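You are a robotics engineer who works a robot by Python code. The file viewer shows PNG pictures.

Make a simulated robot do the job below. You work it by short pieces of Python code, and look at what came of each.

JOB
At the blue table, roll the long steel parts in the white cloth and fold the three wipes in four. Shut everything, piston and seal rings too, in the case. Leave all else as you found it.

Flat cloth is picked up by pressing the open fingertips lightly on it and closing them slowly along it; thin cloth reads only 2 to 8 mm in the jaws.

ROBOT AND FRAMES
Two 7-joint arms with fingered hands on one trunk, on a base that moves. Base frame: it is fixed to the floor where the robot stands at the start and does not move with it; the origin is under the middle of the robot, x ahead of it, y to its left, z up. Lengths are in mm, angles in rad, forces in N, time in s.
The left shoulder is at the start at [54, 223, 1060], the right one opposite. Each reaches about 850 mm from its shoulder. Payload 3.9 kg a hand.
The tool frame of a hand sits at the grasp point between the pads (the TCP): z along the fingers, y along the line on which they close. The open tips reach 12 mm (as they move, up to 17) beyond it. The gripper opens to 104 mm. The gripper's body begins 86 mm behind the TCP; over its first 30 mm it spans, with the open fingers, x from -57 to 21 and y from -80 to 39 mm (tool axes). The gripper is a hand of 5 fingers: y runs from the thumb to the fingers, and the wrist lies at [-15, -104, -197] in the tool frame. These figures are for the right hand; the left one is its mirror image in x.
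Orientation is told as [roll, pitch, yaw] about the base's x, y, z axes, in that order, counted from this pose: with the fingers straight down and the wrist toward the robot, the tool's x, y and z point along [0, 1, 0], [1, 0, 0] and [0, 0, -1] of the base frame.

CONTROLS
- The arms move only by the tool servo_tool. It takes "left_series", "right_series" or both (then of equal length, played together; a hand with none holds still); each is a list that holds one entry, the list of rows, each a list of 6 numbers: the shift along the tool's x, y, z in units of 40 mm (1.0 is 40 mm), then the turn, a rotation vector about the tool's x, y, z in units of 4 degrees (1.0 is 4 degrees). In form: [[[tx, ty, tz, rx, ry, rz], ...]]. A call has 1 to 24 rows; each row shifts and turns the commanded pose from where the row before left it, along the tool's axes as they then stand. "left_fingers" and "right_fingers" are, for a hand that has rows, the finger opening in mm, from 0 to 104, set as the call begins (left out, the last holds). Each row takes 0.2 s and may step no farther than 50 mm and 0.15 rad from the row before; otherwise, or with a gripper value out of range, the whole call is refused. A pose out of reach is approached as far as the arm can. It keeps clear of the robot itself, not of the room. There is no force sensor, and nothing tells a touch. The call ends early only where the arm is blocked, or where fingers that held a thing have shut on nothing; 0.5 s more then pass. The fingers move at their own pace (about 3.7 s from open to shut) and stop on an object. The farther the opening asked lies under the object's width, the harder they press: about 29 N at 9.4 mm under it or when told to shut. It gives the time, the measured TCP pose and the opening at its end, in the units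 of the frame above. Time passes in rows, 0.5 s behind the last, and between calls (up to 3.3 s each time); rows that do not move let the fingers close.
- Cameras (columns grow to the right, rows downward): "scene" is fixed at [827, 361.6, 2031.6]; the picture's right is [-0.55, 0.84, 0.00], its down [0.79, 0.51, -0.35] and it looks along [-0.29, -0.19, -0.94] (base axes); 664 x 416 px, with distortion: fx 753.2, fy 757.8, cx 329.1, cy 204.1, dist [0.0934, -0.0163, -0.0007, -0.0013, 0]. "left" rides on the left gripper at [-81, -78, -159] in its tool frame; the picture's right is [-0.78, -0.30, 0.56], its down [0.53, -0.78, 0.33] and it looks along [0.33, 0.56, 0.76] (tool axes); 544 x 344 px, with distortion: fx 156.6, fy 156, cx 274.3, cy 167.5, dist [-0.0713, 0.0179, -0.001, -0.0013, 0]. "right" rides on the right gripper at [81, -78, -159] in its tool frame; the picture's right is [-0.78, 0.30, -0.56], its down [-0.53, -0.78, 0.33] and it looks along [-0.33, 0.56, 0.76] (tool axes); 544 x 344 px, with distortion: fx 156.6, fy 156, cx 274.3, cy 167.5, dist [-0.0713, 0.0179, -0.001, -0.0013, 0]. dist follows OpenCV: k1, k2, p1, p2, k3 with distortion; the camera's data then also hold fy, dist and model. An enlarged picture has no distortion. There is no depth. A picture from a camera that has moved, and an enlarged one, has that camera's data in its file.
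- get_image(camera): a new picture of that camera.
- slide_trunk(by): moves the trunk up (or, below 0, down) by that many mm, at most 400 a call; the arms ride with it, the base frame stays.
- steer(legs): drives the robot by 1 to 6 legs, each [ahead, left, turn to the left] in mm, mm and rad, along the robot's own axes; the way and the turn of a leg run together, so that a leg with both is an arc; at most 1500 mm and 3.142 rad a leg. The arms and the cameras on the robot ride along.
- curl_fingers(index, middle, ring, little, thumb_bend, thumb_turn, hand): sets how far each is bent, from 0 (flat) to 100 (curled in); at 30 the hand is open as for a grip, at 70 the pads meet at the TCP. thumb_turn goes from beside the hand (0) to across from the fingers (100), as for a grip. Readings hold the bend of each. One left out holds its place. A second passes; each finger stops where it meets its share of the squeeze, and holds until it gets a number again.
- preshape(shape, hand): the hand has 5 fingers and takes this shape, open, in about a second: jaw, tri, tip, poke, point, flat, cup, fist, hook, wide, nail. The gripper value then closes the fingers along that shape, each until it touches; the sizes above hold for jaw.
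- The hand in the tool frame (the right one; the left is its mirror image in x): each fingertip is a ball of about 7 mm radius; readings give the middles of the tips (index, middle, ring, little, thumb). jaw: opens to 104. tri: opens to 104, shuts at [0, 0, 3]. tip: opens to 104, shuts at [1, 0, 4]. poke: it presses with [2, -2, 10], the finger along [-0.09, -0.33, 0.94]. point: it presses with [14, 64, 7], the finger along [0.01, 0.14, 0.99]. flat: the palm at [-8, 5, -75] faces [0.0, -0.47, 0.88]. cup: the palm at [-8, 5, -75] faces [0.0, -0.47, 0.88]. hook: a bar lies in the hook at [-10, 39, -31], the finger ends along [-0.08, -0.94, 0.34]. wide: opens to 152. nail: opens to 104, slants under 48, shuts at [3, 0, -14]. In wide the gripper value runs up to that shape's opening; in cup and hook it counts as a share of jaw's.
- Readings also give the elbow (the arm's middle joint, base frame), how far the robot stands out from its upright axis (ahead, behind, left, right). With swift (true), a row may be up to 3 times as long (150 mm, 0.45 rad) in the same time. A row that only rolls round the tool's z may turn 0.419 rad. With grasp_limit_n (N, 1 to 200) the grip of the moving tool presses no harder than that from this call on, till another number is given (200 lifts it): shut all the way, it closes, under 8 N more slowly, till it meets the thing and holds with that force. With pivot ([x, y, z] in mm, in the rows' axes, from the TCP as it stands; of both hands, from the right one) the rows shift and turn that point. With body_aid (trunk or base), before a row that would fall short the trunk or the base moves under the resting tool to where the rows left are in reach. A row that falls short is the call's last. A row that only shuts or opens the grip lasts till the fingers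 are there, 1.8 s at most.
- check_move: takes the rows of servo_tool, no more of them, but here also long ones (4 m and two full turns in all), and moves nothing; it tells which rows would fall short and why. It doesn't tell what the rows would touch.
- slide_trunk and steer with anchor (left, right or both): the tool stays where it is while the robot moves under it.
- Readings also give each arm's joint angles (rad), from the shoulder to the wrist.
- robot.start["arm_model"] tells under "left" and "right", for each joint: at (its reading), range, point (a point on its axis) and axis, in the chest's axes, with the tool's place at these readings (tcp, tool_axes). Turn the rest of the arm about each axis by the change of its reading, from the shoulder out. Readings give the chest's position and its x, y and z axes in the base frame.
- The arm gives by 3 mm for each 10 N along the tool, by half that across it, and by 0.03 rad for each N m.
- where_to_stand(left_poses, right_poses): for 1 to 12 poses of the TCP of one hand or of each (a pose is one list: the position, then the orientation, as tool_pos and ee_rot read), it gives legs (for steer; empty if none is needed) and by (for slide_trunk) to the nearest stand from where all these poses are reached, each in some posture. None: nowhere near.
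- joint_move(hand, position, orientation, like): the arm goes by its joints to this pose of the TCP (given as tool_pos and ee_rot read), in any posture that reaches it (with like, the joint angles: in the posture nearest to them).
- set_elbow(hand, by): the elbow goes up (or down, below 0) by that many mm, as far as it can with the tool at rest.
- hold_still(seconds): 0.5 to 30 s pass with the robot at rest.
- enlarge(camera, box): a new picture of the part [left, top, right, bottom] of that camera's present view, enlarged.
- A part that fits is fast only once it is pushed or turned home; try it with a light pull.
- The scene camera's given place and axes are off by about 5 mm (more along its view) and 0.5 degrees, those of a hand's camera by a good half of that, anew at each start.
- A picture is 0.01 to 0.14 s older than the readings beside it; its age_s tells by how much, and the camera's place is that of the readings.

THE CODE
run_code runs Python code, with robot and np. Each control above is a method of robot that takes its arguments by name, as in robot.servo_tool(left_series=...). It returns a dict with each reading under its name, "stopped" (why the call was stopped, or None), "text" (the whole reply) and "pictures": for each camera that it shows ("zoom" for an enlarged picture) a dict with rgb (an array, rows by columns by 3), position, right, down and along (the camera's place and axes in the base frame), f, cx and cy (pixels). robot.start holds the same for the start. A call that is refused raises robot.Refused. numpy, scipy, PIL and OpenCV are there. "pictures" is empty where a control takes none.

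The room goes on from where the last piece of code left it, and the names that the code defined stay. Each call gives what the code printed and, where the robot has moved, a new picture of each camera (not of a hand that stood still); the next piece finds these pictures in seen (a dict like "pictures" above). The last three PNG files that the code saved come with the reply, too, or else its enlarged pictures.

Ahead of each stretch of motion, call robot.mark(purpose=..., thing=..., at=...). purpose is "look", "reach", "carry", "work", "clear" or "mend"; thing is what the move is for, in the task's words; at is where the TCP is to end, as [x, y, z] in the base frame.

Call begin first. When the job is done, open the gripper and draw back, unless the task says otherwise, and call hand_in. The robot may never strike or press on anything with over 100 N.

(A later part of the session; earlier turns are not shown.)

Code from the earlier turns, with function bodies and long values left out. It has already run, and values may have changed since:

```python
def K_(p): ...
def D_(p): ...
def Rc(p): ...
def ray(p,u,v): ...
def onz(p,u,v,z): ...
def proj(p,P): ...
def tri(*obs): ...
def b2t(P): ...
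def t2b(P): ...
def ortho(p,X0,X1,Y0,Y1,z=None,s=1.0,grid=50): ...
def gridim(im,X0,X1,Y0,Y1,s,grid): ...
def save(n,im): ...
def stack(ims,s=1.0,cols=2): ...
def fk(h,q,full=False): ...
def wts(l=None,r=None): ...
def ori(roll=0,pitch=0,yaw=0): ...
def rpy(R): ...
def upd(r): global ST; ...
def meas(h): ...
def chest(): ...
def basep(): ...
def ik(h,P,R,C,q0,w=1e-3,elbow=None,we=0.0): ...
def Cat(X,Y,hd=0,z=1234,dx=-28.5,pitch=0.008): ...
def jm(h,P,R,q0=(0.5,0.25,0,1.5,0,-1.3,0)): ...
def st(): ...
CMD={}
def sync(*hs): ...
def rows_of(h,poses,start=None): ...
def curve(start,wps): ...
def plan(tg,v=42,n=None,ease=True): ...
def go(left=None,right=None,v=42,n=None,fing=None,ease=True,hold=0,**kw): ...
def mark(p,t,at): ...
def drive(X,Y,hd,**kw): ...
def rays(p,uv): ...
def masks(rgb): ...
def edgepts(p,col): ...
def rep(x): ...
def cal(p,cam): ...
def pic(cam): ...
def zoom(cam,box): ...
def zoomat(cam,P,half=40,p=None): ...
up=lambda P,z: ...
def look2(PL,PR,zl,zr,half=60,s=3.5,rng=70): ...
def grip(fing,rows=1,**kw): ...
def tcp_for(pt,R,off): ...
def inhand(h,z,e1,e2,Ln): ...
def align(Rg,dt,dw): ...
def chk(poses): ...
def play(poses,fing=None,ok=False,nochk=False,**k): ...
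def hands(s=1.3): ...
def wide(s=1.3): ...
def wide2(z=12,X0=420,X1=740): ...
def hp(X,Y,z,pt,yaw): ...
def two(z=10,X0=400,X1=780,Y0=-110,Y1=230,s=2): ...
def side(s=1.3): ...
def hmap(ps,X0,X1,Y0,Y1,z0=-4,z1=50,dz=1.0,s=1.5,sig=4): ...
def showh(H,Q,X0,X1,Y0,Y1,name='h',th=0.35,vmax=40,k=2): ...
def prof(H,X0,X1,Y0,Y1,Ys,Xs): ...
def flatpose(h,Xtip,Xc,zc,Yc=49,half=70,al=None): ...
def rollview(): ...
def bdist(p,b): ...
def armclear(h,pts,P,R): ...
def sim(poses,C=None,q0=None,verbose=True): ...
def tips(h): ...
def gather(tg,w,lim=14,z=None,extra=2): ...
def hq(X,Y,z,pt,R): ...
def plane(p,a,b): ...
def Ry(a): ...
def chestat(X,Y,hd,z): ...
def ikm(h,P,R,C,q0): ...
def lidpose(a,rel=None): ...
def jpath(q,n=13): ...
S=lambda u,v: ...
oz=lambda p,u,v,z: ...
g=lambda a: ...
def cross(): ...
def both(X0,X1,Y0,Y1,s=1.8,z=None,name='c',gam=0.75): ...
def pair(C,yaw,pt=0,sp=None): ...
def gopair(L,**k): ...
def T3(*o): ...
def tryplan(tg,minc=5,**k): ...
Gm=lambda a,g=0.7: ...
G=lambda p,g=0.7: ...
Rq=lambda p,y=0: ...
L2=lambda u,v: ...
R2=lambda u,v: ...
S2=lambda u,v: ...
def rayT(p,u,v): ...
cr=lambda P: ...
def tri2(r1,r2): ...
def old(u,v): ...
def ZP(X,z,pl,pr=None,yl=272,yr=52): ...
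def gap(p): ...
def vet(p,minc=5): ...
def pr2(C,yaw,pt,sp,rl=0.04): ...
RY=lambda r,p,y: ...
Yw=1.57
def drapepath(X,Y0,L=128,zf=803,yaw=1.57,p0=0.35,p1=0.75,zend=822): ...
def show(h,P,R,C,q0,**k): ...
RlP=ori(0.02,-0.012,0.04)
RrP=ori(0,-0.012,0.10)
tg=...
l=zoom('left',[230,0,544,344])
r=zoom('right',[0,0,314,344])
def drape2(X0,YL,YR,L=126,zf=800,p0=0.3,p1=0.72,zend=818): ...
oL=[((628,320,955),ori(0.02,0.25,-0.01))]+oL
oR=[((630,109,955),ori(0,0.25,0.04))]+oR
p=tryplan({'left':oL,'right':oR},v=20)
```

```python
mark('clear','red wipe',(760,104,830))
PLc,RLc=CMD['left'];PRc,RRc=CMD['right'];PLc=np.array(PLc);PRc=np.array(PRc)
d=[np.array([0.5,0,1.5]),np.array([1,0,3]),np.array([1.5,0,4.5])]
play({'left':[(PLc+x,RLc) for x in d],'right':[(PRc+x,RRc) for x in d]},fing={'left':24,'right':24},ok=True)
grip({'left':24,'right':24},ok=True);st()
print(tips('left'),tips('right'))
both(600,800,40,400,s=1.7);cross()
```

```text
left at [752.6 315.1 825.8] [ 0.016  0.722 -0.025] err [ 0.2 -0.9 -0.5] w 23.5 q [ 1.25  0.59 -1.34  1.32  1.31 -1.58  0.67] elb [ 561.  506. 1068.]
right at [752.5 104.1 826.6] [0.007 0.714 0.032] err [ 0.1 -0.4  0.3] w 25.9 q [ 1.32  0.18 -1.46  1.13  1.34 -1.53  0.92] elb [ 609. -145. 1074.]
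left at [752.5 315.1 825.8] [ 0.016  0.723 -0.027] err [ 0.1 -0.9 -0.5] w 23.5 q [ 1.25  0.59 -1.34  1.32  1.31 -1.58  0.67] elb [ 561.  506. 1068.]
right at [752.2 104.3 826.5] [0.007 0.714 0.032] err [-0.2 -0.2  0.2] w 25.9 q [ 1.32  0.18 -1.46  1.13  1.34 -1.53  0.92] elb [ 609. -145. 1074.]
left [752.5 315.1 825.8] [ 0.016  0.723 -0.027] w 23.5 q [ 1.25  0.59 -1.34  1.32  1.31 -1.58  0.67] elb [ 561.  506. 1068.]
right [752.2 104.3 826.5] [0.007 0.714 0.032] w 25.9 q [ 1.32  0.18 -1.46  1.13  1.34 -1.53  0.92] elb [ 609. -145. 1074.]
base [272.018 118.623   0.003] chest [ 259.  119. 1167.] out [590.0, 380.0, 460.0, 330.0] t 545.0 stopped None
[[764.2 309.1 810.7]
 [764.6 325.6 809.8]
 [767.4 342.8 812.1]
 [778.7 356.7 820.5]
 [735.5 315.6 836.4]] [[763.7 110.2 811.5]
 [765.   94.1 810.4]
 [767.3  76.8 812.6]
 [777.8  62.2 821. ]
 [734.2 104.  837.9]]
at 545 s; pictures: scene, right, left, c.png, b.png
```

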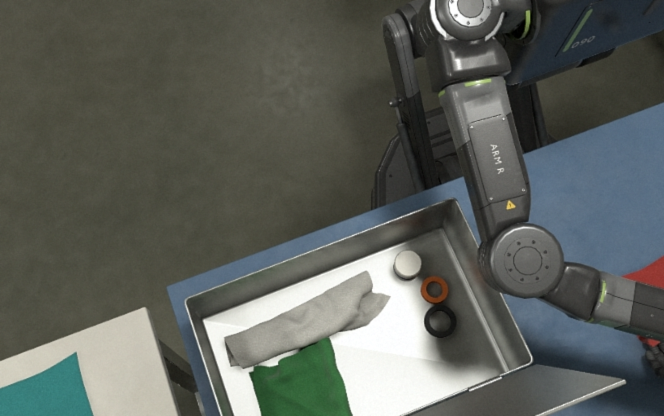

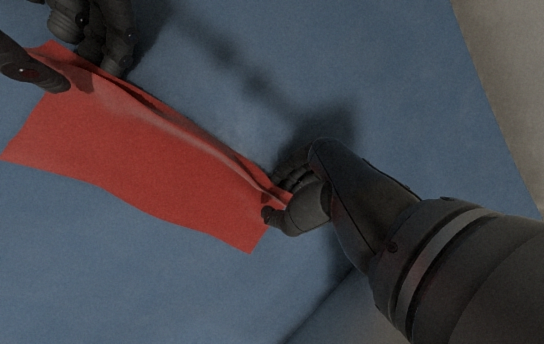

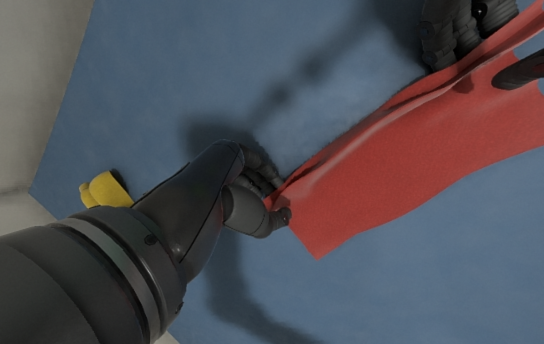

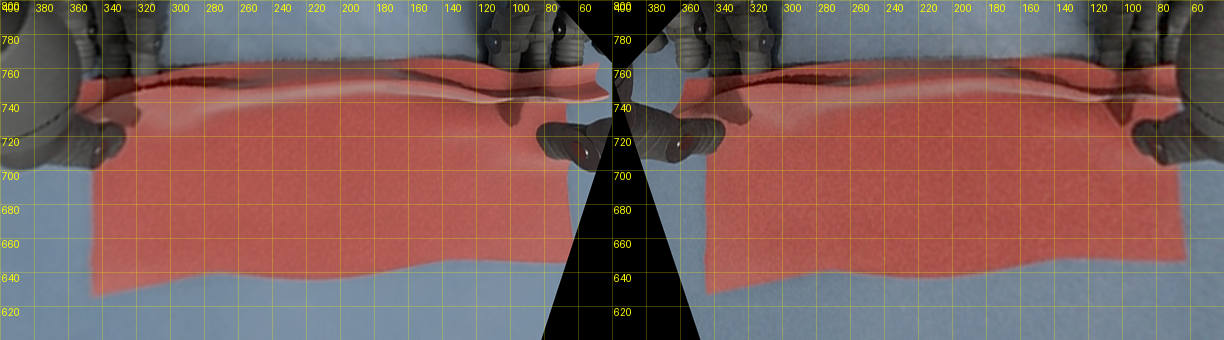

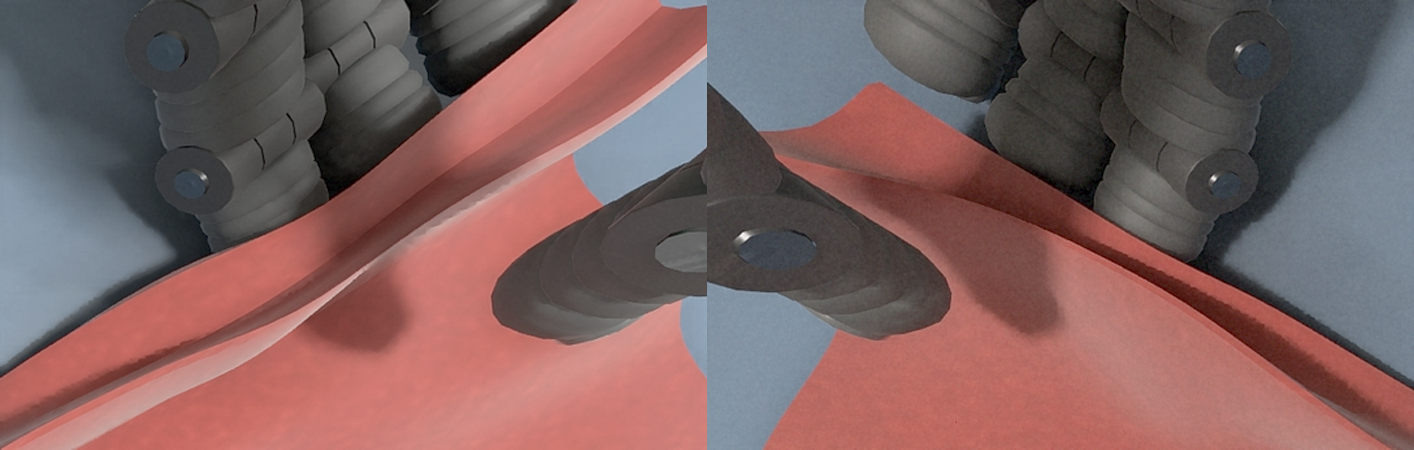

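```python
PLc,RLc=CMD['left'];PRc,RRc=CMD['right'];PLc=np.array(PLc);PRc=np.array(PRc)
tg={'left':[(PLc+[18,1,12],ori(0.02,0.62,-0.02)),(PLc+[22,10,60],ori(0.02,0.35,-0.05))],'right':[(PRc+[18,0,12],ori(0,0.62,0.03)),(PRc+[20,2,60],ori(0,0.35,0.12))]}
p=tryplan(tg,v=20)
play(p,ok=True);st()
zl,zr=both(600,820,40,400,s=1.7)
a=zoomat('left',(745,80,808),30);b=zoomat('right',(745,335,808),30)
save('b',Gm(np.array(stack([a['rgb'],b['rgb']],1.3,2))))
```

```text
gap 9
left q [ 1.29  0.77 -1.3   1.68  1.12 -1.44  0.81] q4 1.33 1.68 elb [ 534.  556. 1092.] ikerr 0.0 {}
right q [ 1.42  0.31 -1.48  1.5   1.12 -1.45  1.08] q4 1.12 1.5 elb [ 611. -185. 1106.] ikerr 0.0 {'caseL': 57, 'lid0': 61, 'lid1': 52, 'lid2': 61}
left at [774.6 325.4 886.2] [ 0.016  0.354 -0.055] err [ 0.1 -0.6 -0.1] w 23.5 q [ 1.31  0.77 -1.32  1.67  1.13 -1.44  0.82] elb [ 534.  555. 1096.]
right at [772.2 106.  886.7] [0.003 0.351 0.121] err [-0.2 -0.5  0.4] w 25.9 q [ 1.42  0.31 -1.48  1.5   1.13 -1.44  1.08] elb [ 609. -186. 1108.]
left [774.6 325.4 886.2] [ 0.016  0.354 -0.055] w 23.5 q [ 1.31  0.77 -1.32  1.67  1.13 -1.44  0.82] elb [ 534.  555. 1096.]
right [772.2 106.  886.7] [0.003 0.351 0.121] w 25.9 q [ 1.42  0.31 -1.48  1.5   1.13 -1.44  1.08] elb [ 609. -186. 1108.]
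base [272.018 118.623   0.003] chest [ 258.  119. 1168.] out [570.0, 380.0, 510.0, 370.0] t 547.1 stopped None
at 547 s; pictures: scene, right, left, c.png, b.png
```

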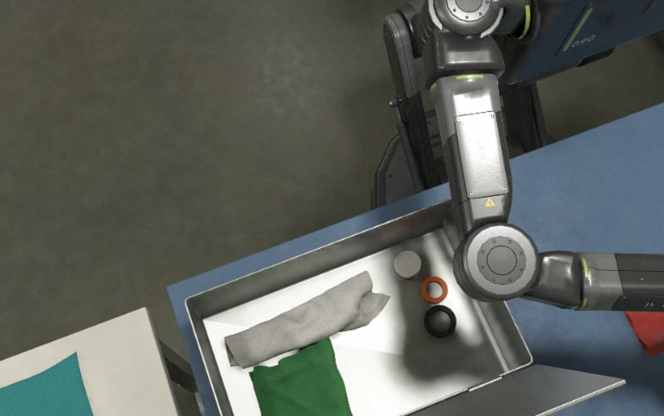

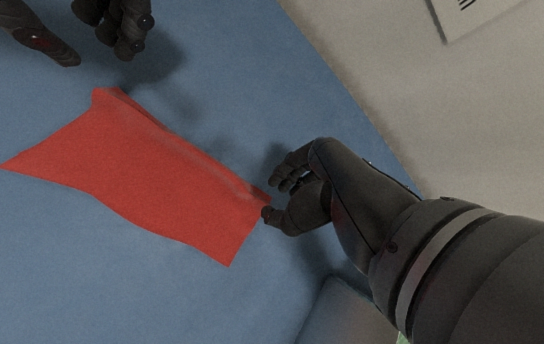

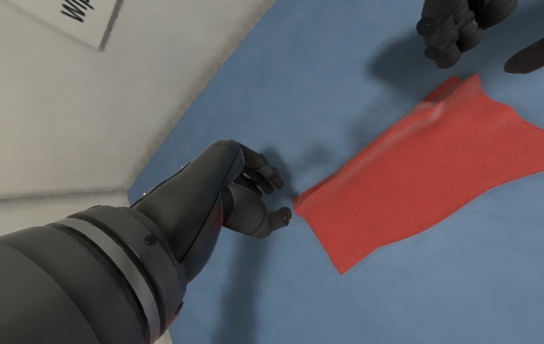

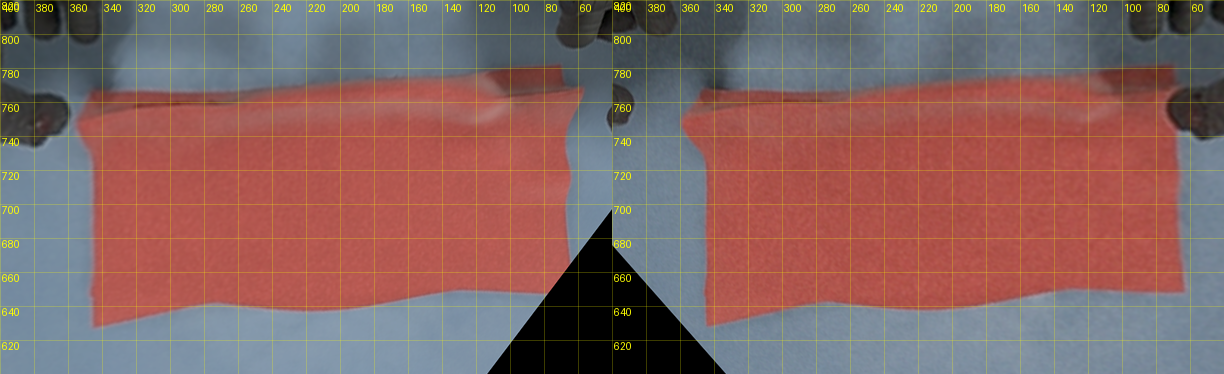

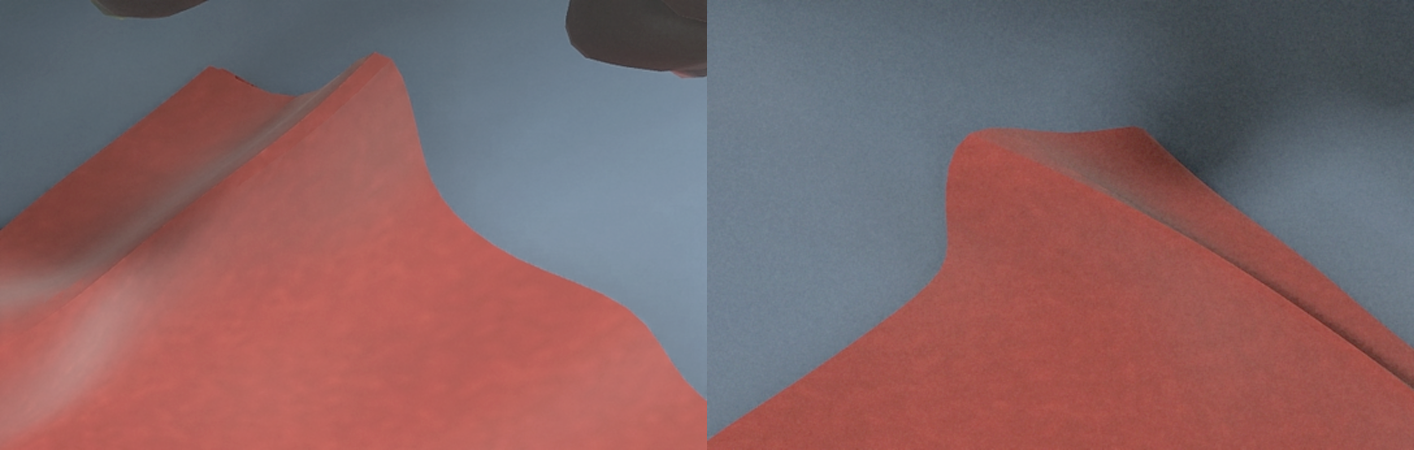

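```python
R2f=ori(0,-0.005,1.63);P2=np.array([701,207,811.])
mark('reach','red wipe',P2)
tg={'left':[((765,420,905),ori(0,0.15,0.05)),((765,560,915),ori(0,0,0.25)),((775,690,905),ori(0,0,0.45))],
    'right':[((755,130,890),ori(0,0.2,0.55)),((725,175,875),ori(0,0.05,1.15)),((701,207,845),R2f)]}
p=tryplan(tg,v=36)
play(p,fing={'right':51,'left':34},ok=True);st()
zr=zoom('right',[0,0,400,344]);save('c',ortho(G(zr),600,820,40,400,s=2,grid=20))
yl=zoomat('left',(860,670,805),105);save('a',Gm(yl['rgb']))
save('b',ortho(G(yl),720,1060,520,820,z=803,s=2,grid=20))
```

```text
gap 37
left q [ 1.17  1.37 -1.24  1.45  1.12 -0.91  0.67] q4 1.45 1.87 elb [ 374.  658. 1138.] ikerr 0.0 {}
right q [ 1.26  0.27 -1.48  1.5   1.53 -0.96 -0.51] q4 1.5 1.68 elb [ 600. -174. 1057.] ikerr 0.0 {'caseL': 41, 'lid0': 64, 'lid1': 60, 'lid2': 65}
left at [776.3 689.3 904.4] [0.    0.003 0.446] err [ 1.3 -0.7 -0.6] w 32.1 q [ 1.14  1.37 -1.19  1.46  1.1  -0.93  0.67] elb [ 373.  659. 1135.]
right at [700.3 206.5 845.3] [-0.004 -0.002  1.629] err [-0.7 -0.5  0.3] w 50.8 q [ 1.27  0.28 -1.49  1.51  1.54 -0.95 -0.51] elb [ 598. -177. 1061.]
left [776.3 689.3 904.4] [0.    0.003 0.446] w 32.1 q [ 1.14  1.37 -1.19  1.46  1.1  -0.93  0.67] elb [ 373.  659. 1135.]
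right [700.3 206.5 845.3] [-0.004 -0.002  1.629] w 50.8 q [ 1.27  0.28 -1.49  1.51  1.54 -0.95 -0.51] elb [ 598. -177. 1061.]
base [272.018 118.623   0.003] chest [ 257.  121. 1168.] out [560.0, 380.0, 640.0, 360.0] t 550.8 stopped None
at 551 s; pictures: scene, right, left, c.png, a.png, b.png
```

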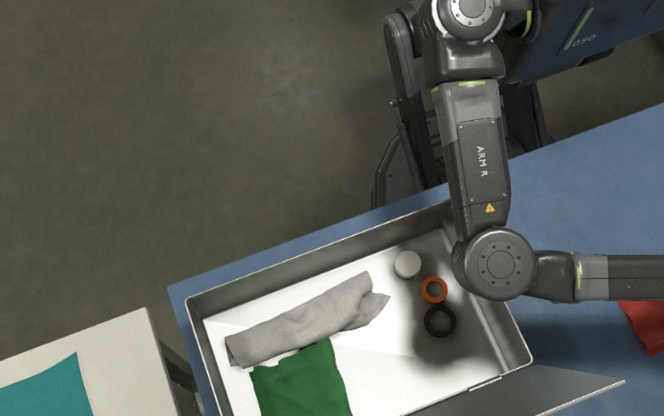

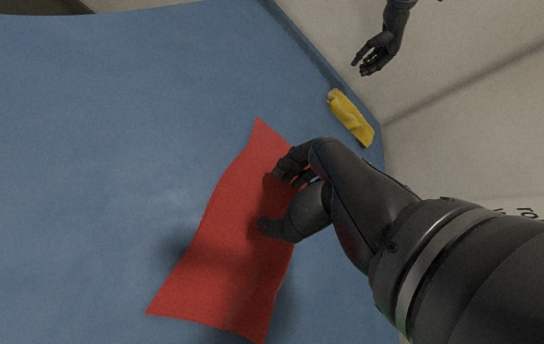

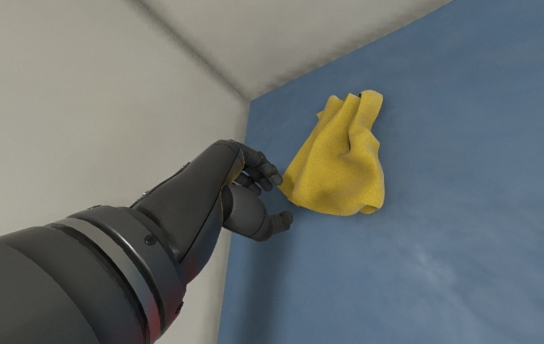

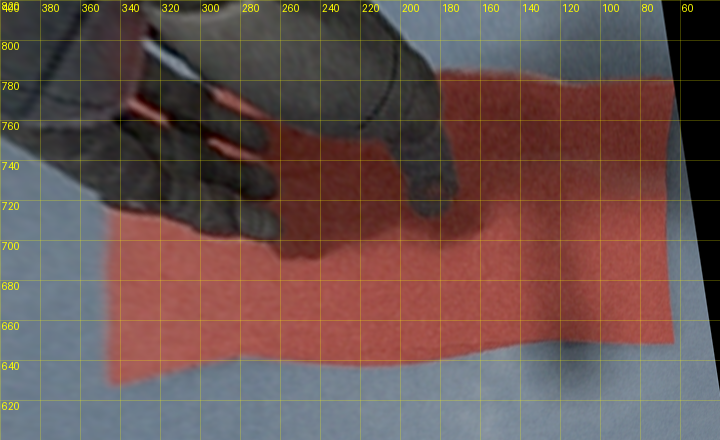

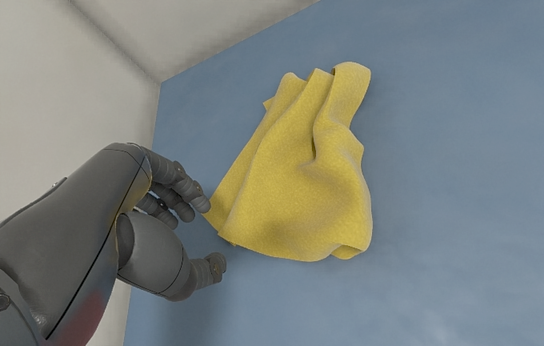

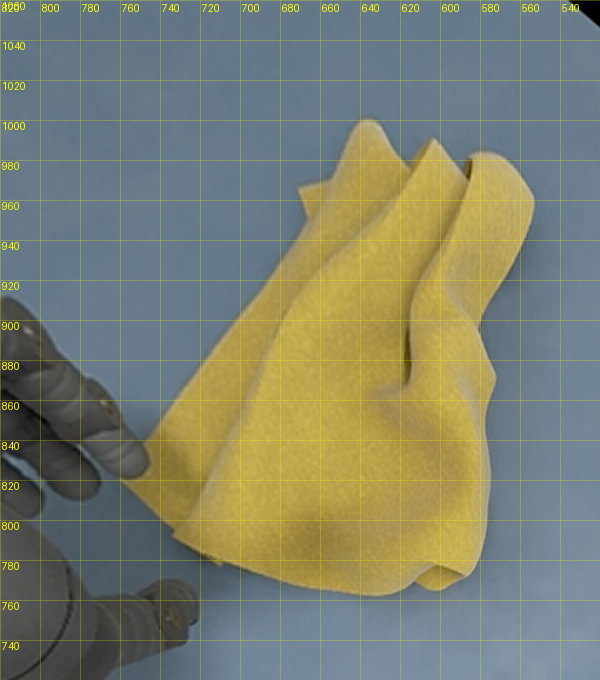

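```python
P2=np.array([701,206.5,811.])
play(tryplan({'right':[(P2,R2f)]},v=14))
grip({'right':0},rows=2,grasp_limit_n=14,ok=True);st()
zr=zoom('right',[0,0,400,344]);save('c',ortho(G(zr),600,820,40,400,s=2,grid=20))
b=zoomat('right',meas('right')[0]-[0,0,10],80);save('b',Gm(b['rgb']))
```

```text
gap 344
right q [ 1.22  0.27 -1.51  1.45  1.53 -0.9  -0.57] q4 1.45 1.49 elb [ 594. -170. 1043.] ikerr 0.0 {'table': 68, 'caseL': 26, 'lid0': 65, 'lid1': 67}
right at [700.5 206.7 812.8] [-0.004 -0.004  1.629] err [-0.5  0.2  1.8] w 51.0 q [ 1.23  0.27 -1.52  1.47  1.53 -0.89 -0.56] elb [ 595. -173. 1047.]
right at [701.2 207.5 813.9] [-0.004 -0.004  1.628] err [0.2 1.  2.9] w 0.0 q [ 1.24  0.27 -1.52  1.46  1.53 -0.89 -0.55] elb [ 595. -173. 1047.]
left [776.4 689.7 904.7] [0.    0.003 0.448] w 32.1 q [ 1.14  1.37 -1.19  1.46  1.11 -0.94  0.66] elb [ 373.  659. 1134.]
right [701.2 207.5 813.9] [-0.004 -0.004  1.628] w 0.0 q [ 1.24  0.27 -1.52  1.46  1.53 -0.89 -0.55] elb [ 595. -173. 1047.]
base [272.018 118.623   0.003] chest [ 257.  121. 1167.] out [560.0, 380.0, 640.0, 350.0] t 554.8 stopped None
at 555 s; pictures: scene, right, c.png, b.png
```

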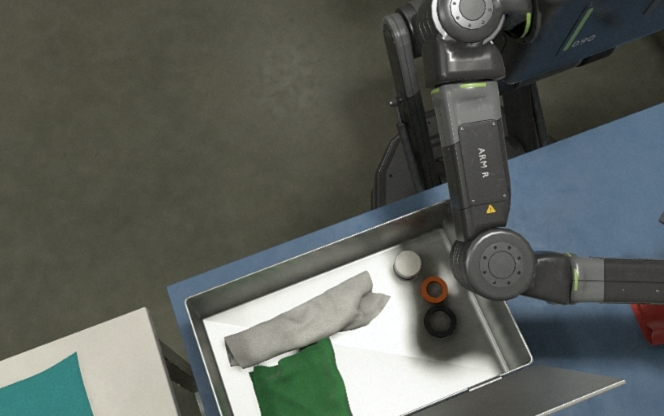

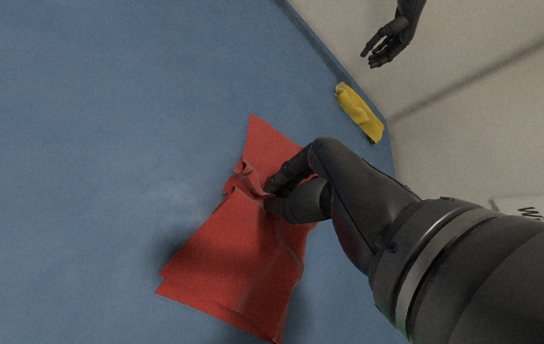

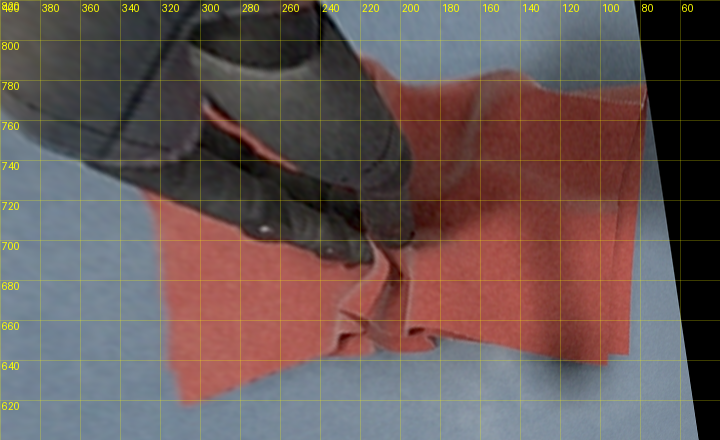

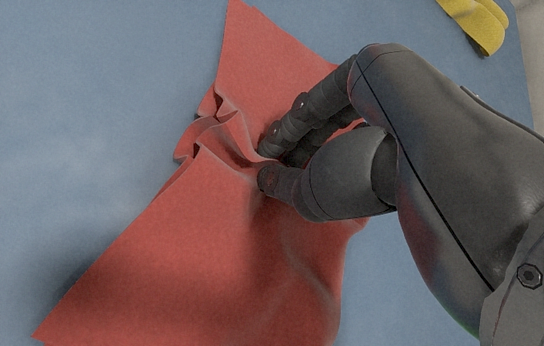

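```python
mark('work','red wipe',(695,200,985))
play(tryplan({'right':[((701,207,885),R2f)]},v=18));st()
b=zoomat('right',meas('right')[0]-[0,0,30],90);save('b',Gm(b['rgb']))
save('a',Gm(pic('left')['rgb']))
```

```text
gap 327
right q [ 1.35  0.29 -1.47  1.54  1.59 -0.99 -0.47] q4 1.47 1.54 elb [ 606. -177. 1083.] ikerr 0.0 {'caseL': 33, 'lid0': 64, 'lid1': 60}
right at [700.  207.3 885.2] [-0.004 -0.002  1.628] err [-1.   0.3  0.2] w 0.0 q [ 1.34  0.29 -1.46  1.56  1.57 -1.   -0.46] elb [ 604. -180. 1080.]
left [776.4 689.9 904.6] [0.    0.003 0.448] w 32.1 q [ 1.14  1.37 -1.19  1.46  1.11 -0.94  0.66] elb [ 373.  659. 1134.]
right [700.  207.3 885.2] [-0.004 -0.002  1.628] w 0.0 q [ 1.34  0.29 -1.46  1.56  1.57 -1.   -0.46] elb [ 604. -180. 1080.]
base [272.018 118.623   0.003] chest [ 257.  121. 1167.] out [560.0, 380.0, 640.0, 360.0] t 556.5 stopped None
at 556 s; pictures: scene, right, b.png, a.png
```

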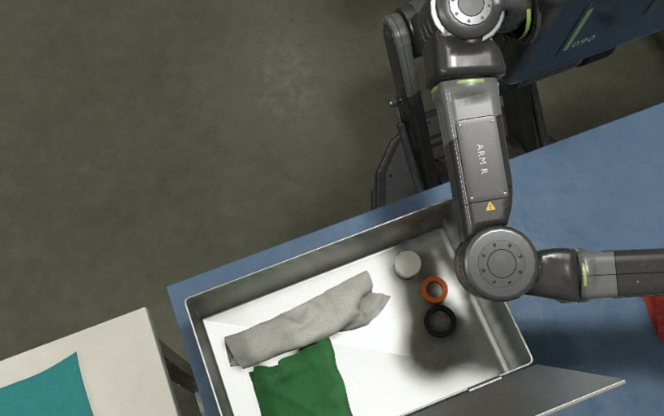

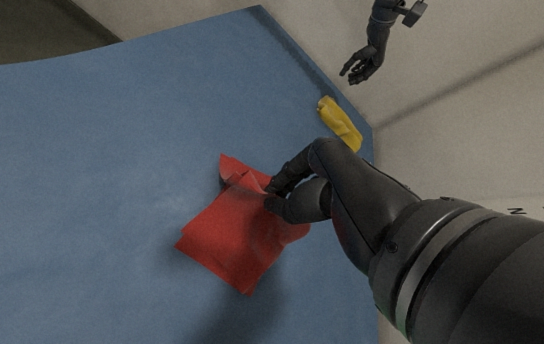

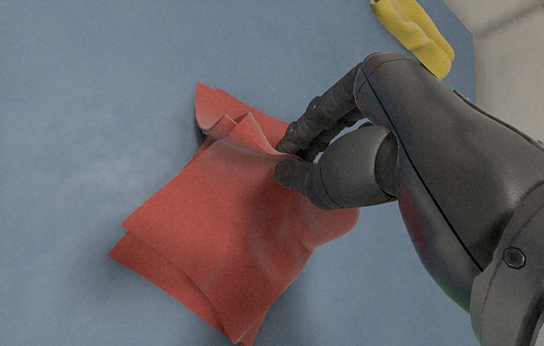

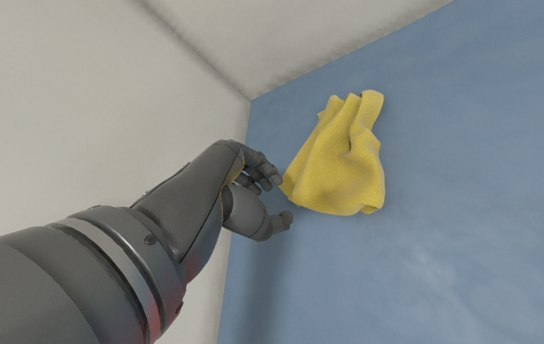

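```python
b=zoom('right',[165,145,295,260]);save('b',Gm(b['rgb']))
a=zoomat('scene',(680,190,860),60);save('a',Gm(a['rgb']))
```

```text
at 556 s; pictures: b.png, a.png
```

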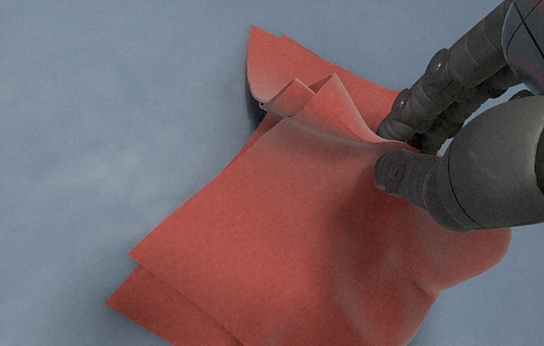

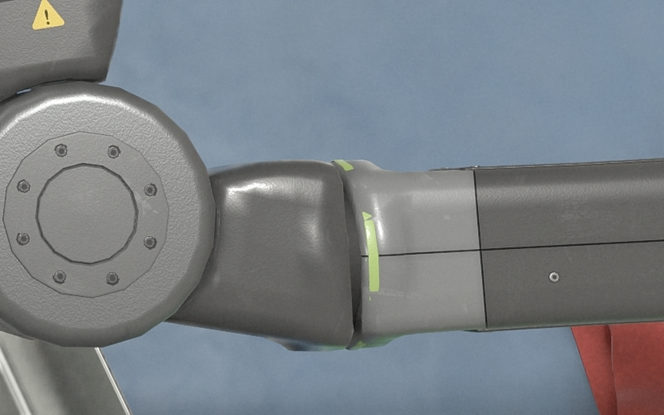

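```python
play(tryplan({'right':[((700,206,935),R2f),((692,198,985),ori(0,0.02,1.62))]},v=18));st()
b=zoom('right',[165,145,325,275]);save('b',Gm(b['rgb']))
```

```text
gap 314
right q [ 1.51  0.31 -1.37  1.63  1.68 -1.15 -0.34] q4 1.55 1.63 elb [ 614. -184. 1135.] ikerr 0.0 {'caseL': 69, 'lid1': 58, 'lid2': 63}
right at [691.2 197.9 985.1] [-0.002  0.023  1.617] err [-0.8 -0.1  0.1] w 0.0 q [ 1.53  0.32 -1.4   1.64  1.69 -1.13 -0.34] elb [ 614. -188. 1142.]
left [776.5 689.7 904.2] [0.    0.003 0.448] w 32.1 q [ 1.14  1.37 -1.19  1.46  1.11 -0.94  0.66] elb [ 373.  659. 1133.]
right [691.2 197.9 985.1] [-0.002  0.023  1.617] w 0.0 q [ 1.53  0.32 -1.4   1.64  1.69 -1.13 -0.34] elb [ 614. -188. 1142.]
base [272.018 118.623   0.003] chest [ 258.  121. 1166.] out [560.0, 380.0, 640.0, 370.0] t 558.4 stopped None
at 558 s; pictures: scene, right, b.png
```

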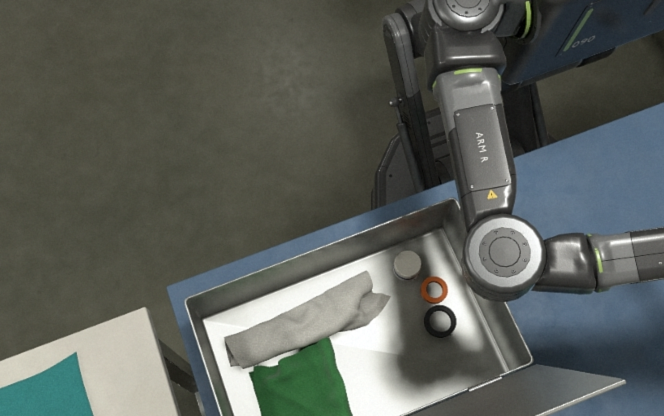

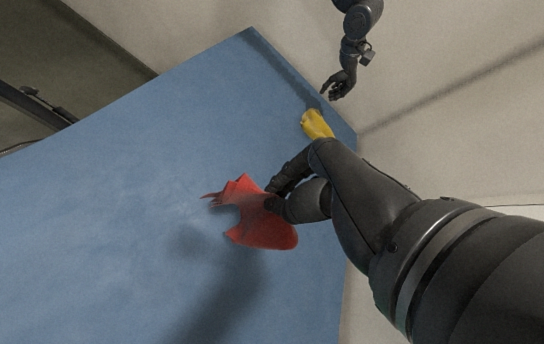

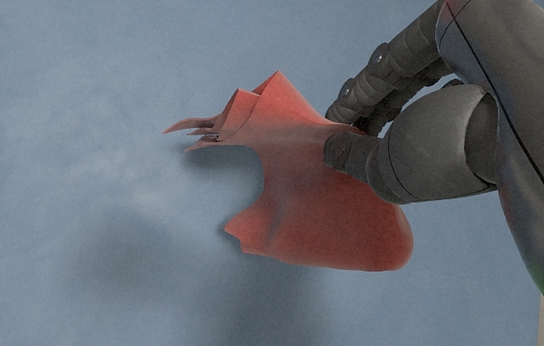

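```python
for nm,(u,v) in {'crease top':(412,250),'crease mid':(330,268),'crease corner':(243,252),'corner2':(224,229),'hem mid':(263,185),'free corner':(185,150),'free corner far':(163,133),'apex':(278,70),'apex2':(238,89)}.items():
    print(nm,[np.round(oz(b,u,v,z)).tolist() for z in (985,960,920,880,860,840)])
l=pic('left');print(proj(l,t2b((691,198,900))))
```

```text
crease top [[743.0, 164.0, 985.0], [764.0, 171.0, 960.0], [797.0, 182.0, 920.0], [831.0, 193.0, 880.0], [847.0, 199.0, 860.0], [864.0, 205.0, 840.0]]
crease mid [[704.0, 141.0, 985.0], [719.0, 144.0, 960.0], [742.0, 149.0, 920.0], [766.0, 155.0, 880.0], [778.0, 157.0, 860.0], [789.0, 160.0, 840.0]]
crease corner [[667.0, 132.0, 985.0], [676.0, 134.0, 960.0], [690.0, 137.0, 920.0], [704.0, 140.0, 880.0], [711.0, 142.0, 860.0], [718.0, 143.0, 840.0]]
corner2 [[657.0, 136.0, 985.0], [664.0, 138.0, 960.0], [675.0, 143.0, 920.0], [686.0, 147.0, 880.0], [692.0, 149.0, 860.0], [698.0, 151.0, 840.0]]
hem mid [[662.0, 156.0, 985.0], [670.0, 162.0, 960.0], [683.0, 171.0, 920.0], [696.0, 180.0, 880.0], [702.0, 185.0, 860.0], [709.0, 190.0, 840.0]]
free corner [[629.0, 153.0, 985.0], [632.0, 159.0, 960.0], [636.0, 167.0, 920.0], [641.0, 176.0, 880.0], [643.0, 180.0, 860.0], [645.0, 184.0, 840.0]]
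free corner far [[619.0, 155.0, 985.0], [620.0, 160.0, 960.0], [622.0, 169.0, 920.0], [624.0, 178.0, 880.0], [625.0, 182.0, 860.0], [626.0, 187.0, 840.0]]
apex [[644.0, 203.0, 985.0], [649.0, 216.0, 960.0], [658.0, 237.0, 920.0], [666.0, 258.0, 880.0], [670.0, 268.0, 860.0], [674.0, 279.0, 840.0]]
apex2 [[634.0, 185.0, 985.0], [637.0, 195.0, 960.0], [643.0, 211.0, 920.0], [648.0, 228.0, 880.0], [651.0, 236.0, 860.0], [654.0, 244.0, 840.0]]
[[-2274.767  -110.062]]
at 560 s; pictures: none, as the robot has not moved
```

```python
way=[((665,130,1075),ori(0,0.05,1.6)),((640,-40,1110),ori(0,0.1,Yw)),((636,-220,1100),ori(0,0.2,Yw)),((641,-345,1030),ori(0,0.3,Yw)),((644,-402,968),ori(0,0.38,Yw))]
mark('carry','red wipe',(641,-280,826))
p=tryplan({'right':way},v=40)
play(p);st()
b=zoom('right',[150,120,350,290]);save('b',Gm(b['rgb']))
```

```text
gap 328
right q [ 1.44  1.45 -1.3   1.52  1.81 -1.65 -1.48] q4 1.52 1.94 elb [ 357. -427. 1160.] ikerr 0.0 {'lid0': 52, 'lid1': 39, 'lid2': 51, 'lid3': 52}
right at [ 641.3 -401.7  967.3] [-0.003  0.377  1.563] err [-2.7  0.3 -0.7] w 0.0 q [ 1.32  1.45 -1.16  1.53  1.8  -1.65 -1.47] elb [ 354. -428. 1158.]
left [775.7 688.3 905.4] [0.002 0.002 0.448] w 32.1 q [ 1.14  1.36 -1.19  1.45  1.11 -0.93  0.66] elb [ 373.  659. 1135.]
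right [ 641.3 -401.7  967.3] [-0.003  0.377  1.563] w 0.0 q [ 1.32  1.45 -1.16  1.53  1.8  -1.65 -1.47] elb [ 354. -428. 1158.]
base [272.018 118.623   0.003] chest [ 256.  118. 1168.] out [560.0, 380.0, 640.0, 610.0] t 564.9 stopped None
at 565 s; pictures: scene, right, b.png
```

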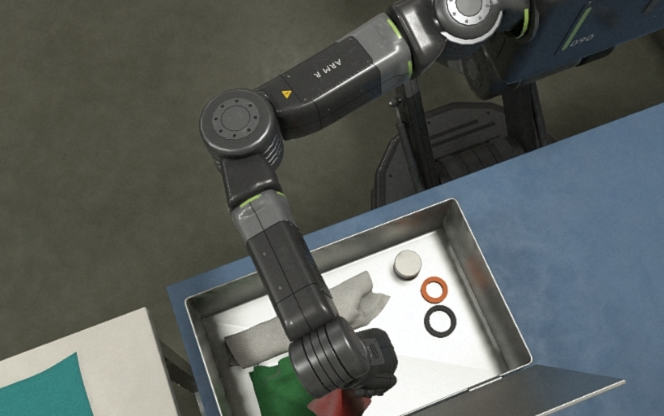

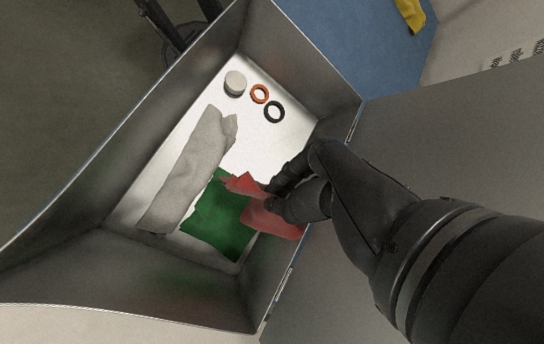

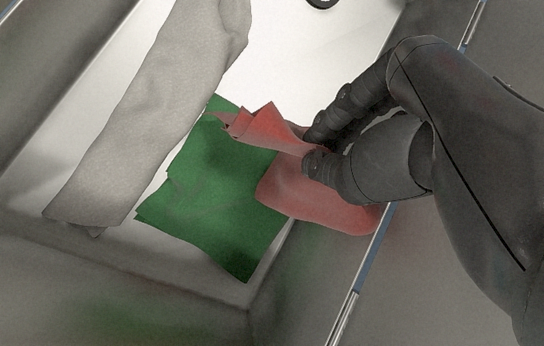

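```python
dp=drapepath(641,-392,L=122,zf=811,p0=0.38,p1=0.7,zend=828)
p=tryplan({'right':dp},v=18)
play(p);st()
b=zoom('right',[130,110,370,330]);save('b',Gm(b['rgb']))
save('c',ortho(G(b),540,760,-480,-200,z=808,s=2.5,grid=20))
```

```text
gap 740
right q [ 1.14  1.2  -1.37  1.91  1.28 -1.44 -0.84] q4 1.53 1.92 elb [ 420. -405. 1106.] ikerr 0.0 {'caseL': 34, 'caseF': 24, 'lid0': 30, 'lid1': 31, 'lid2': 43, 'lid3': 53}
right at [ 639.4 -270.6  830.8] [-0.003  0.696  1.563] err [-1.7 -0.5 -0.9] w 0.0 q [ 1.19  1.22 -1.44  1.92  1.3  -1.4  -0.84] elb [ 418. -405. 1114.]
left [775.9 688.9 904.9] [0.    0.003 0.448] w 32.1 q [ 1.14  1.36 -1.19  1.45  1.11 -0.93  0.66] elb [ 373.  659. 1135.]
right [ 639.4 -270.6  830.8] [-0.003  0.696  1.563] w 0.0 q [ 1.19  1.22 -1.44  1.92  1.3  -1.4  -0.84] elb [ 418. -405. 1114.]
base [272.018 118.623   0.003] chest [ 256.  119. 1168.] out [560.0, 380.0, 640.0, 590.0] t 568.7 stopped None
at 569 s; pictures: scene, right, b.png, c.png
```

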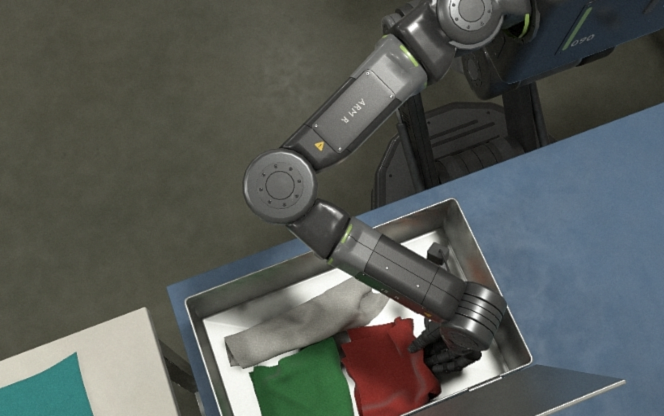

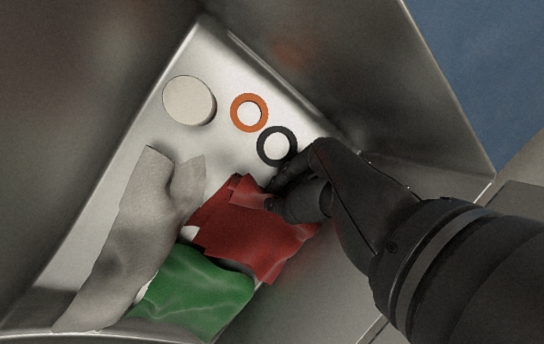

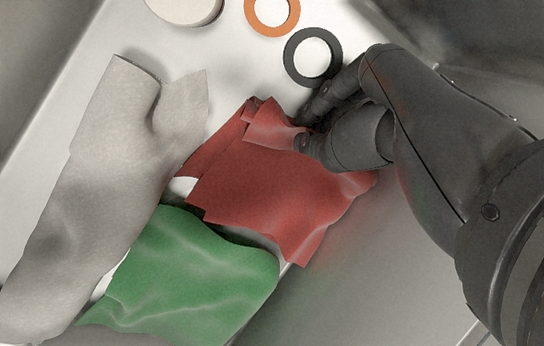

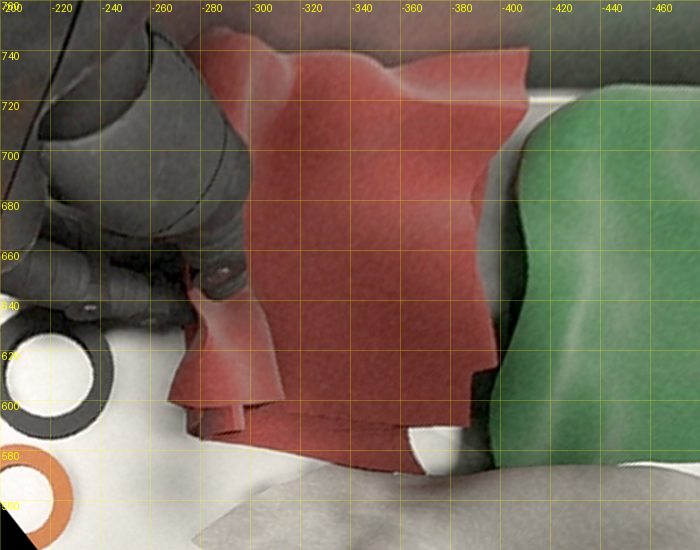

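```python
P,R=CMD['right'];P=np.array(P)
play(tryplan({'right':[(P+[-9,3,-2],R)]},v=6))
P,R=CMD['right'];P=np.array(P)
mark('clear','red wipe',(625,-215,950))
play({'right':[(P+[0,0.5,1],R),(P+[0,1,2],R),(P+[0,1.5,3],R)]},fing={'right':20},ok=True)
P,R=CMD['right'];P=np.array(P)
p=tryplan({'right':[(P-R[:,2]*38+[0,0,6],R),((625,-222,935),ori(0,0.42,1.5))]},v=25)
play(p,ok=True);st()
b=zoom('right',[130,130,370,344]);save('b',Gm(b['rgb']))
save('c',ortho(G(b),540,760,-480,-200,z=808,s=2.5,grid=20))
```

```text
gap 738
right q [ 1.18  1.22 -1.44  1.95  1.29 -1.41 -0.82] q4 1.92 1.95 elb [ 417. -406. 1113.] ikerr 0.0 {'caseL': 31, 'caseF': 27, 'lid0': 34, 'lid1': 34, 'lid2': 48}
right at [ 630.4 -267.5  828.8] [-0.005  0.696  1.561] err [-1.7 -0.5 -0.9] w 0.0 q [ 1.18  1.23 -1.44  1.96  1.29 -1.4  -0.82] elb [ 413. -407. 1115.]
right at [ 630.  -265.7  832.1] [-0.005  0.696  1.563] err [-2.1 -0.1 -0.6] w 19.2 q [ 1.18  1.23 -1.44  1.96  1.29 -1.4  -0.81] elb [ 414. -406. 1115.]
gap 715
right q [ 1.32  1.31 -1.26  2.03  1.68 -1.47 -0.8 ] q4 1.98 2.03 elb [ 396. -418. 1143.] ikerr 0.0 {'caseL': 9, 'caseF': 33, 'lid0': 39, 'lid1': 40, 'lid2': 52, 'lid3': 67}
right at [ 623.4 -222.4  934.6] [-0.003  0.415  1.5  ] err [-1.6 -0.4 -0.4] w 18.6 q [ 1.34  1.33 -1.29  2.04  1.69 -1.45 -0.81] elb [ 391. -419. 1146.]
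left [775.7 688.7 905.1] [0.    0.002 0.448] w 32.1 q [ 1.14  1.37 -1.19  1.45  1.11 -0.93  0.66] elb [ 373.  659. 1134.]
right [ 623.4 -222.4  934.6] [-0.003  0.415  1.5  ] w 18.6 q [ 1.34  1.33 -1.29  2.04  1.69 -1.45 -0.81] elb [ 391. -419. 1146.]
base [272.018 118.623   0.003] chest [ 256.  119. 1167.] out [560.0, 380.0, 640.0, 610.0] t 572.4 stopped None
at 572 s; pictures: scene, right, b.png, c.png
```

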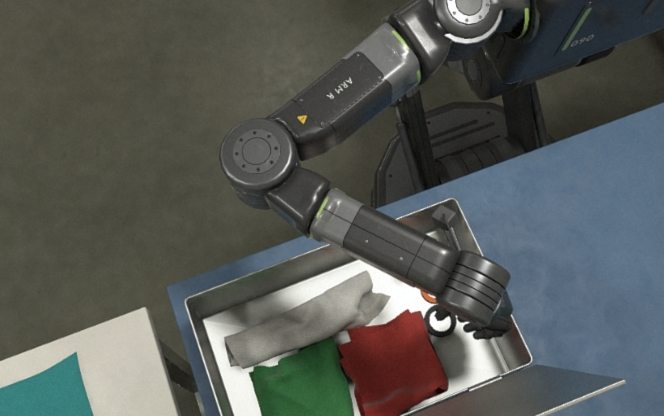

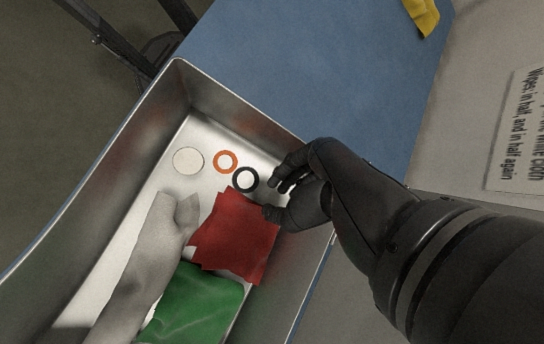

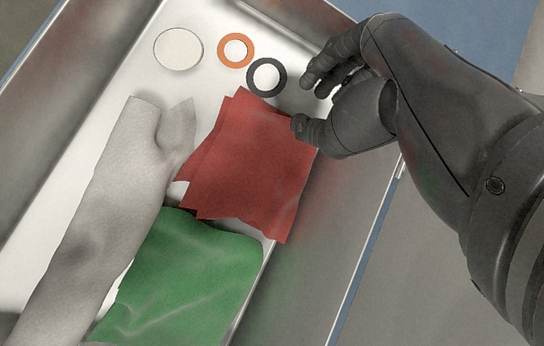

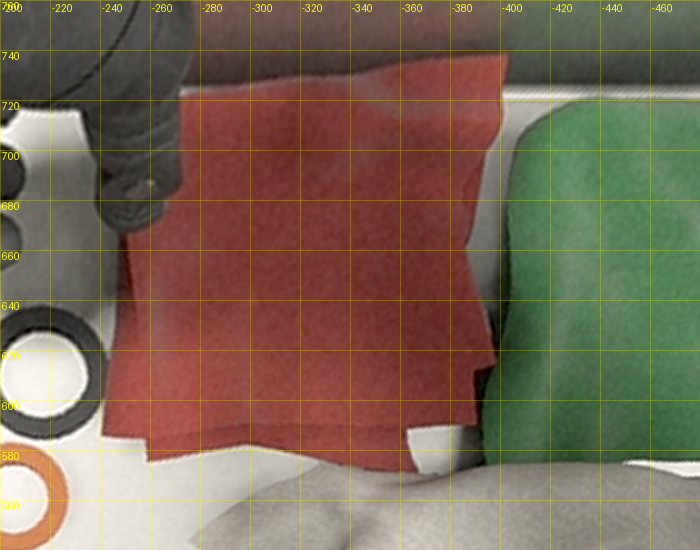

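```python
Ry0=ori(0,-0.02,0.0)
mark('reach','yellow wipe',(828,664,812))
tg={'right':[((628,-190,990),ori(0,0.3,1.45)),((650,-100,1000),ori(0,0.15,1.2)),((660,-30,975),ori(0,0.05,1.0))],
    'left':[((805,675,885),ori(0,-0.01,0.2)),((826,665,850),Ry0),((828,664,812),Ry0)]}
p=tryplan(tg,v=20)
play(p,fing={'left':72,'right':40},ok=True);st();print(tips('left'))
yl=zoomat('left',(860,670,805),115);save('a',Gm(yl['rgb']))
```

```text
gap 558
right q [ 1.38  1.04 -1.26  2.19  1.46 -1.14  0.14] q4 2.03 2.19 elb [ 475. -379. 1129.] ikerr 0.0 {'lid0': 55, 'lid1': 46, 'lid2': 52}
left q [ 1.02  1.12 -1.17  1.04  1.54 -0.67 -0.18] q4 1.04 1.42 elb [ 431.  627. 1083.] ikerr 0.0 {'table': 69}
right at [658.6 -29.7 975.2] [0.002 0.051 0.996] err [-1.4  0.3  0.2] w 38.3 q [ 1.39  1.05 -1.26  2.2   1.47 -1.14  0.14] elb [ 473. -379. 1131.]
left at [829.5 663.1 813. ] [-0.    -0.019 -0.008] err [ 1.5 -0.9  1. ] w 72.6 q [ 1.05  1.13 -1.21  1.06  1.55 -0.66 -0.17] elb [ 432.  630. 1087.]
left [829.5 663.1 813. ] [-0.    -0.019 -0.008] w 72.6 q [ 1.05  1.13 -1.21  1.06  1.55 -0.66 -0.17] elb [ 432.  630. 1087.]
right [658.6 -29.7 975.2] [0.002 0.051 0.996] w 38.3 q [ 1.39  1.05 -1.26  2.2   1.47 -1.14  0.14] elb [ 473. -379. 1131.]
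base [272.018 118.623   0.003] chest [ 257.  119. 1167.] out [630.0, 380.0, 610.0, 570.0] t 575.7 stopped None
[[872.5 656.6 809.6]
 [872.6 673.7 809.5]
 [873.4 690.4 812.5]
 [875.  705.4 827.3]
 [785.3 663.6 808.9]]
at 576 s; pictures: scene, right, left, a.png
```

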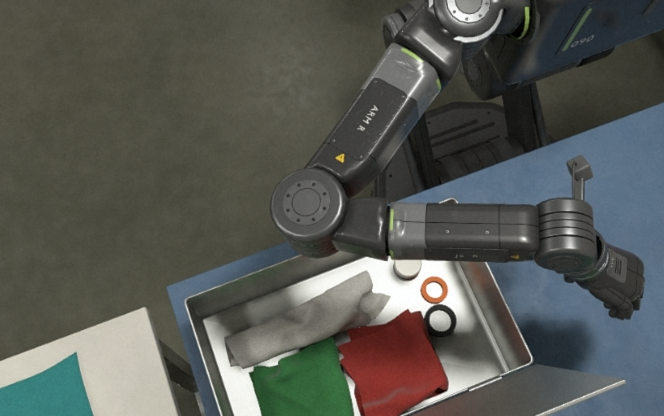

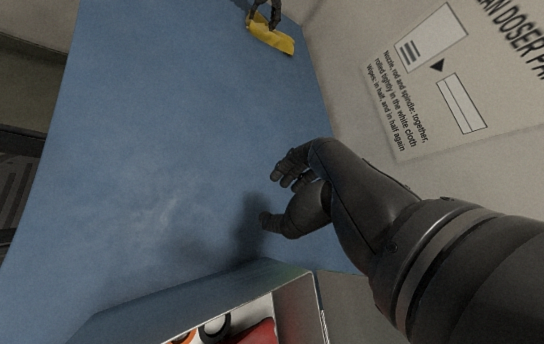

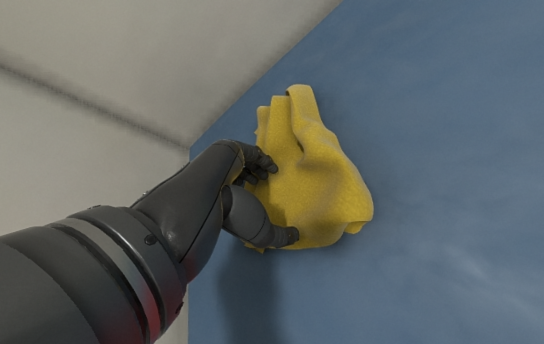

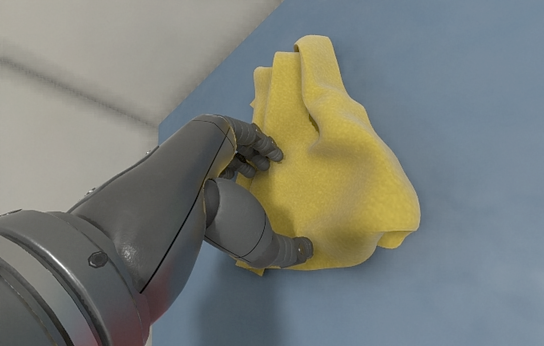

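```python
zc=810.9
mark('carry','yellow wipe',(685,235,zc))
tg={'left':[((815,655,zc),Ry0),((765,590,zc),ori(0,-0.02,0.08)),((715,470,zc),ori(0,-0.02,0.2)),((692,340,zc),ori(0,-0.02,0.32)),((685,235,zc),ori(0,-0.02,0.42))]}
p=tryplan(tg,v=24)
play(p,ok=True);st()
yl=zoomat('left',(700,230,805),125);save('a',Gm(yl['rgb']))
yr=zoomat('right',(700,230,805),70);save('b',Gm(yr['rgb']))
save('c',np.hstack([ortho(G(yl),580,900,100,380,z=803,s=2,grid=20),ortho(G(yr),580,900,100,380,z=803,s=2,grid=20)]))
```

```text
gap 114
left q [ 0.87  0.56 -1.31  2.08  0.28 -1.83  1.67] q4 1.14 2.17 elb [511. 498. 974.] ikerr 0.0 {'table': 68}
left at [684.  233.2 812.7] [ 0.002 -0.023  0.418] err [-1.  -1.8  1.8] w 70.5 q [ 0.91  0.56 -1.36  2.09  0.3  -1.83  1.71] elb [518. 499. 984.]
left [684.  233.2 812.7] [ 0.002 -0.023  0.418] w 70.5 q [ 0.91  0.56 -1.36  2.09  0.3  -1.83  1.71] elb [518. 499. 984.]
right [658.4 -31.7 974.8] [0.002 0.051 0.998] w 38.3 q [ 1.39  1.05 -1.26  2.2   1.46 -1.13  0.14] elb [ 473. -379. 1132.]
base [272.018 118.623   0.003] chest [ 256.  117. 1168.] out [480.0, 380.0, 450.0, 570.0] t 580.4 stopped None
at 580 s; pictures: scene, left, a.png, b.png, c.png
```

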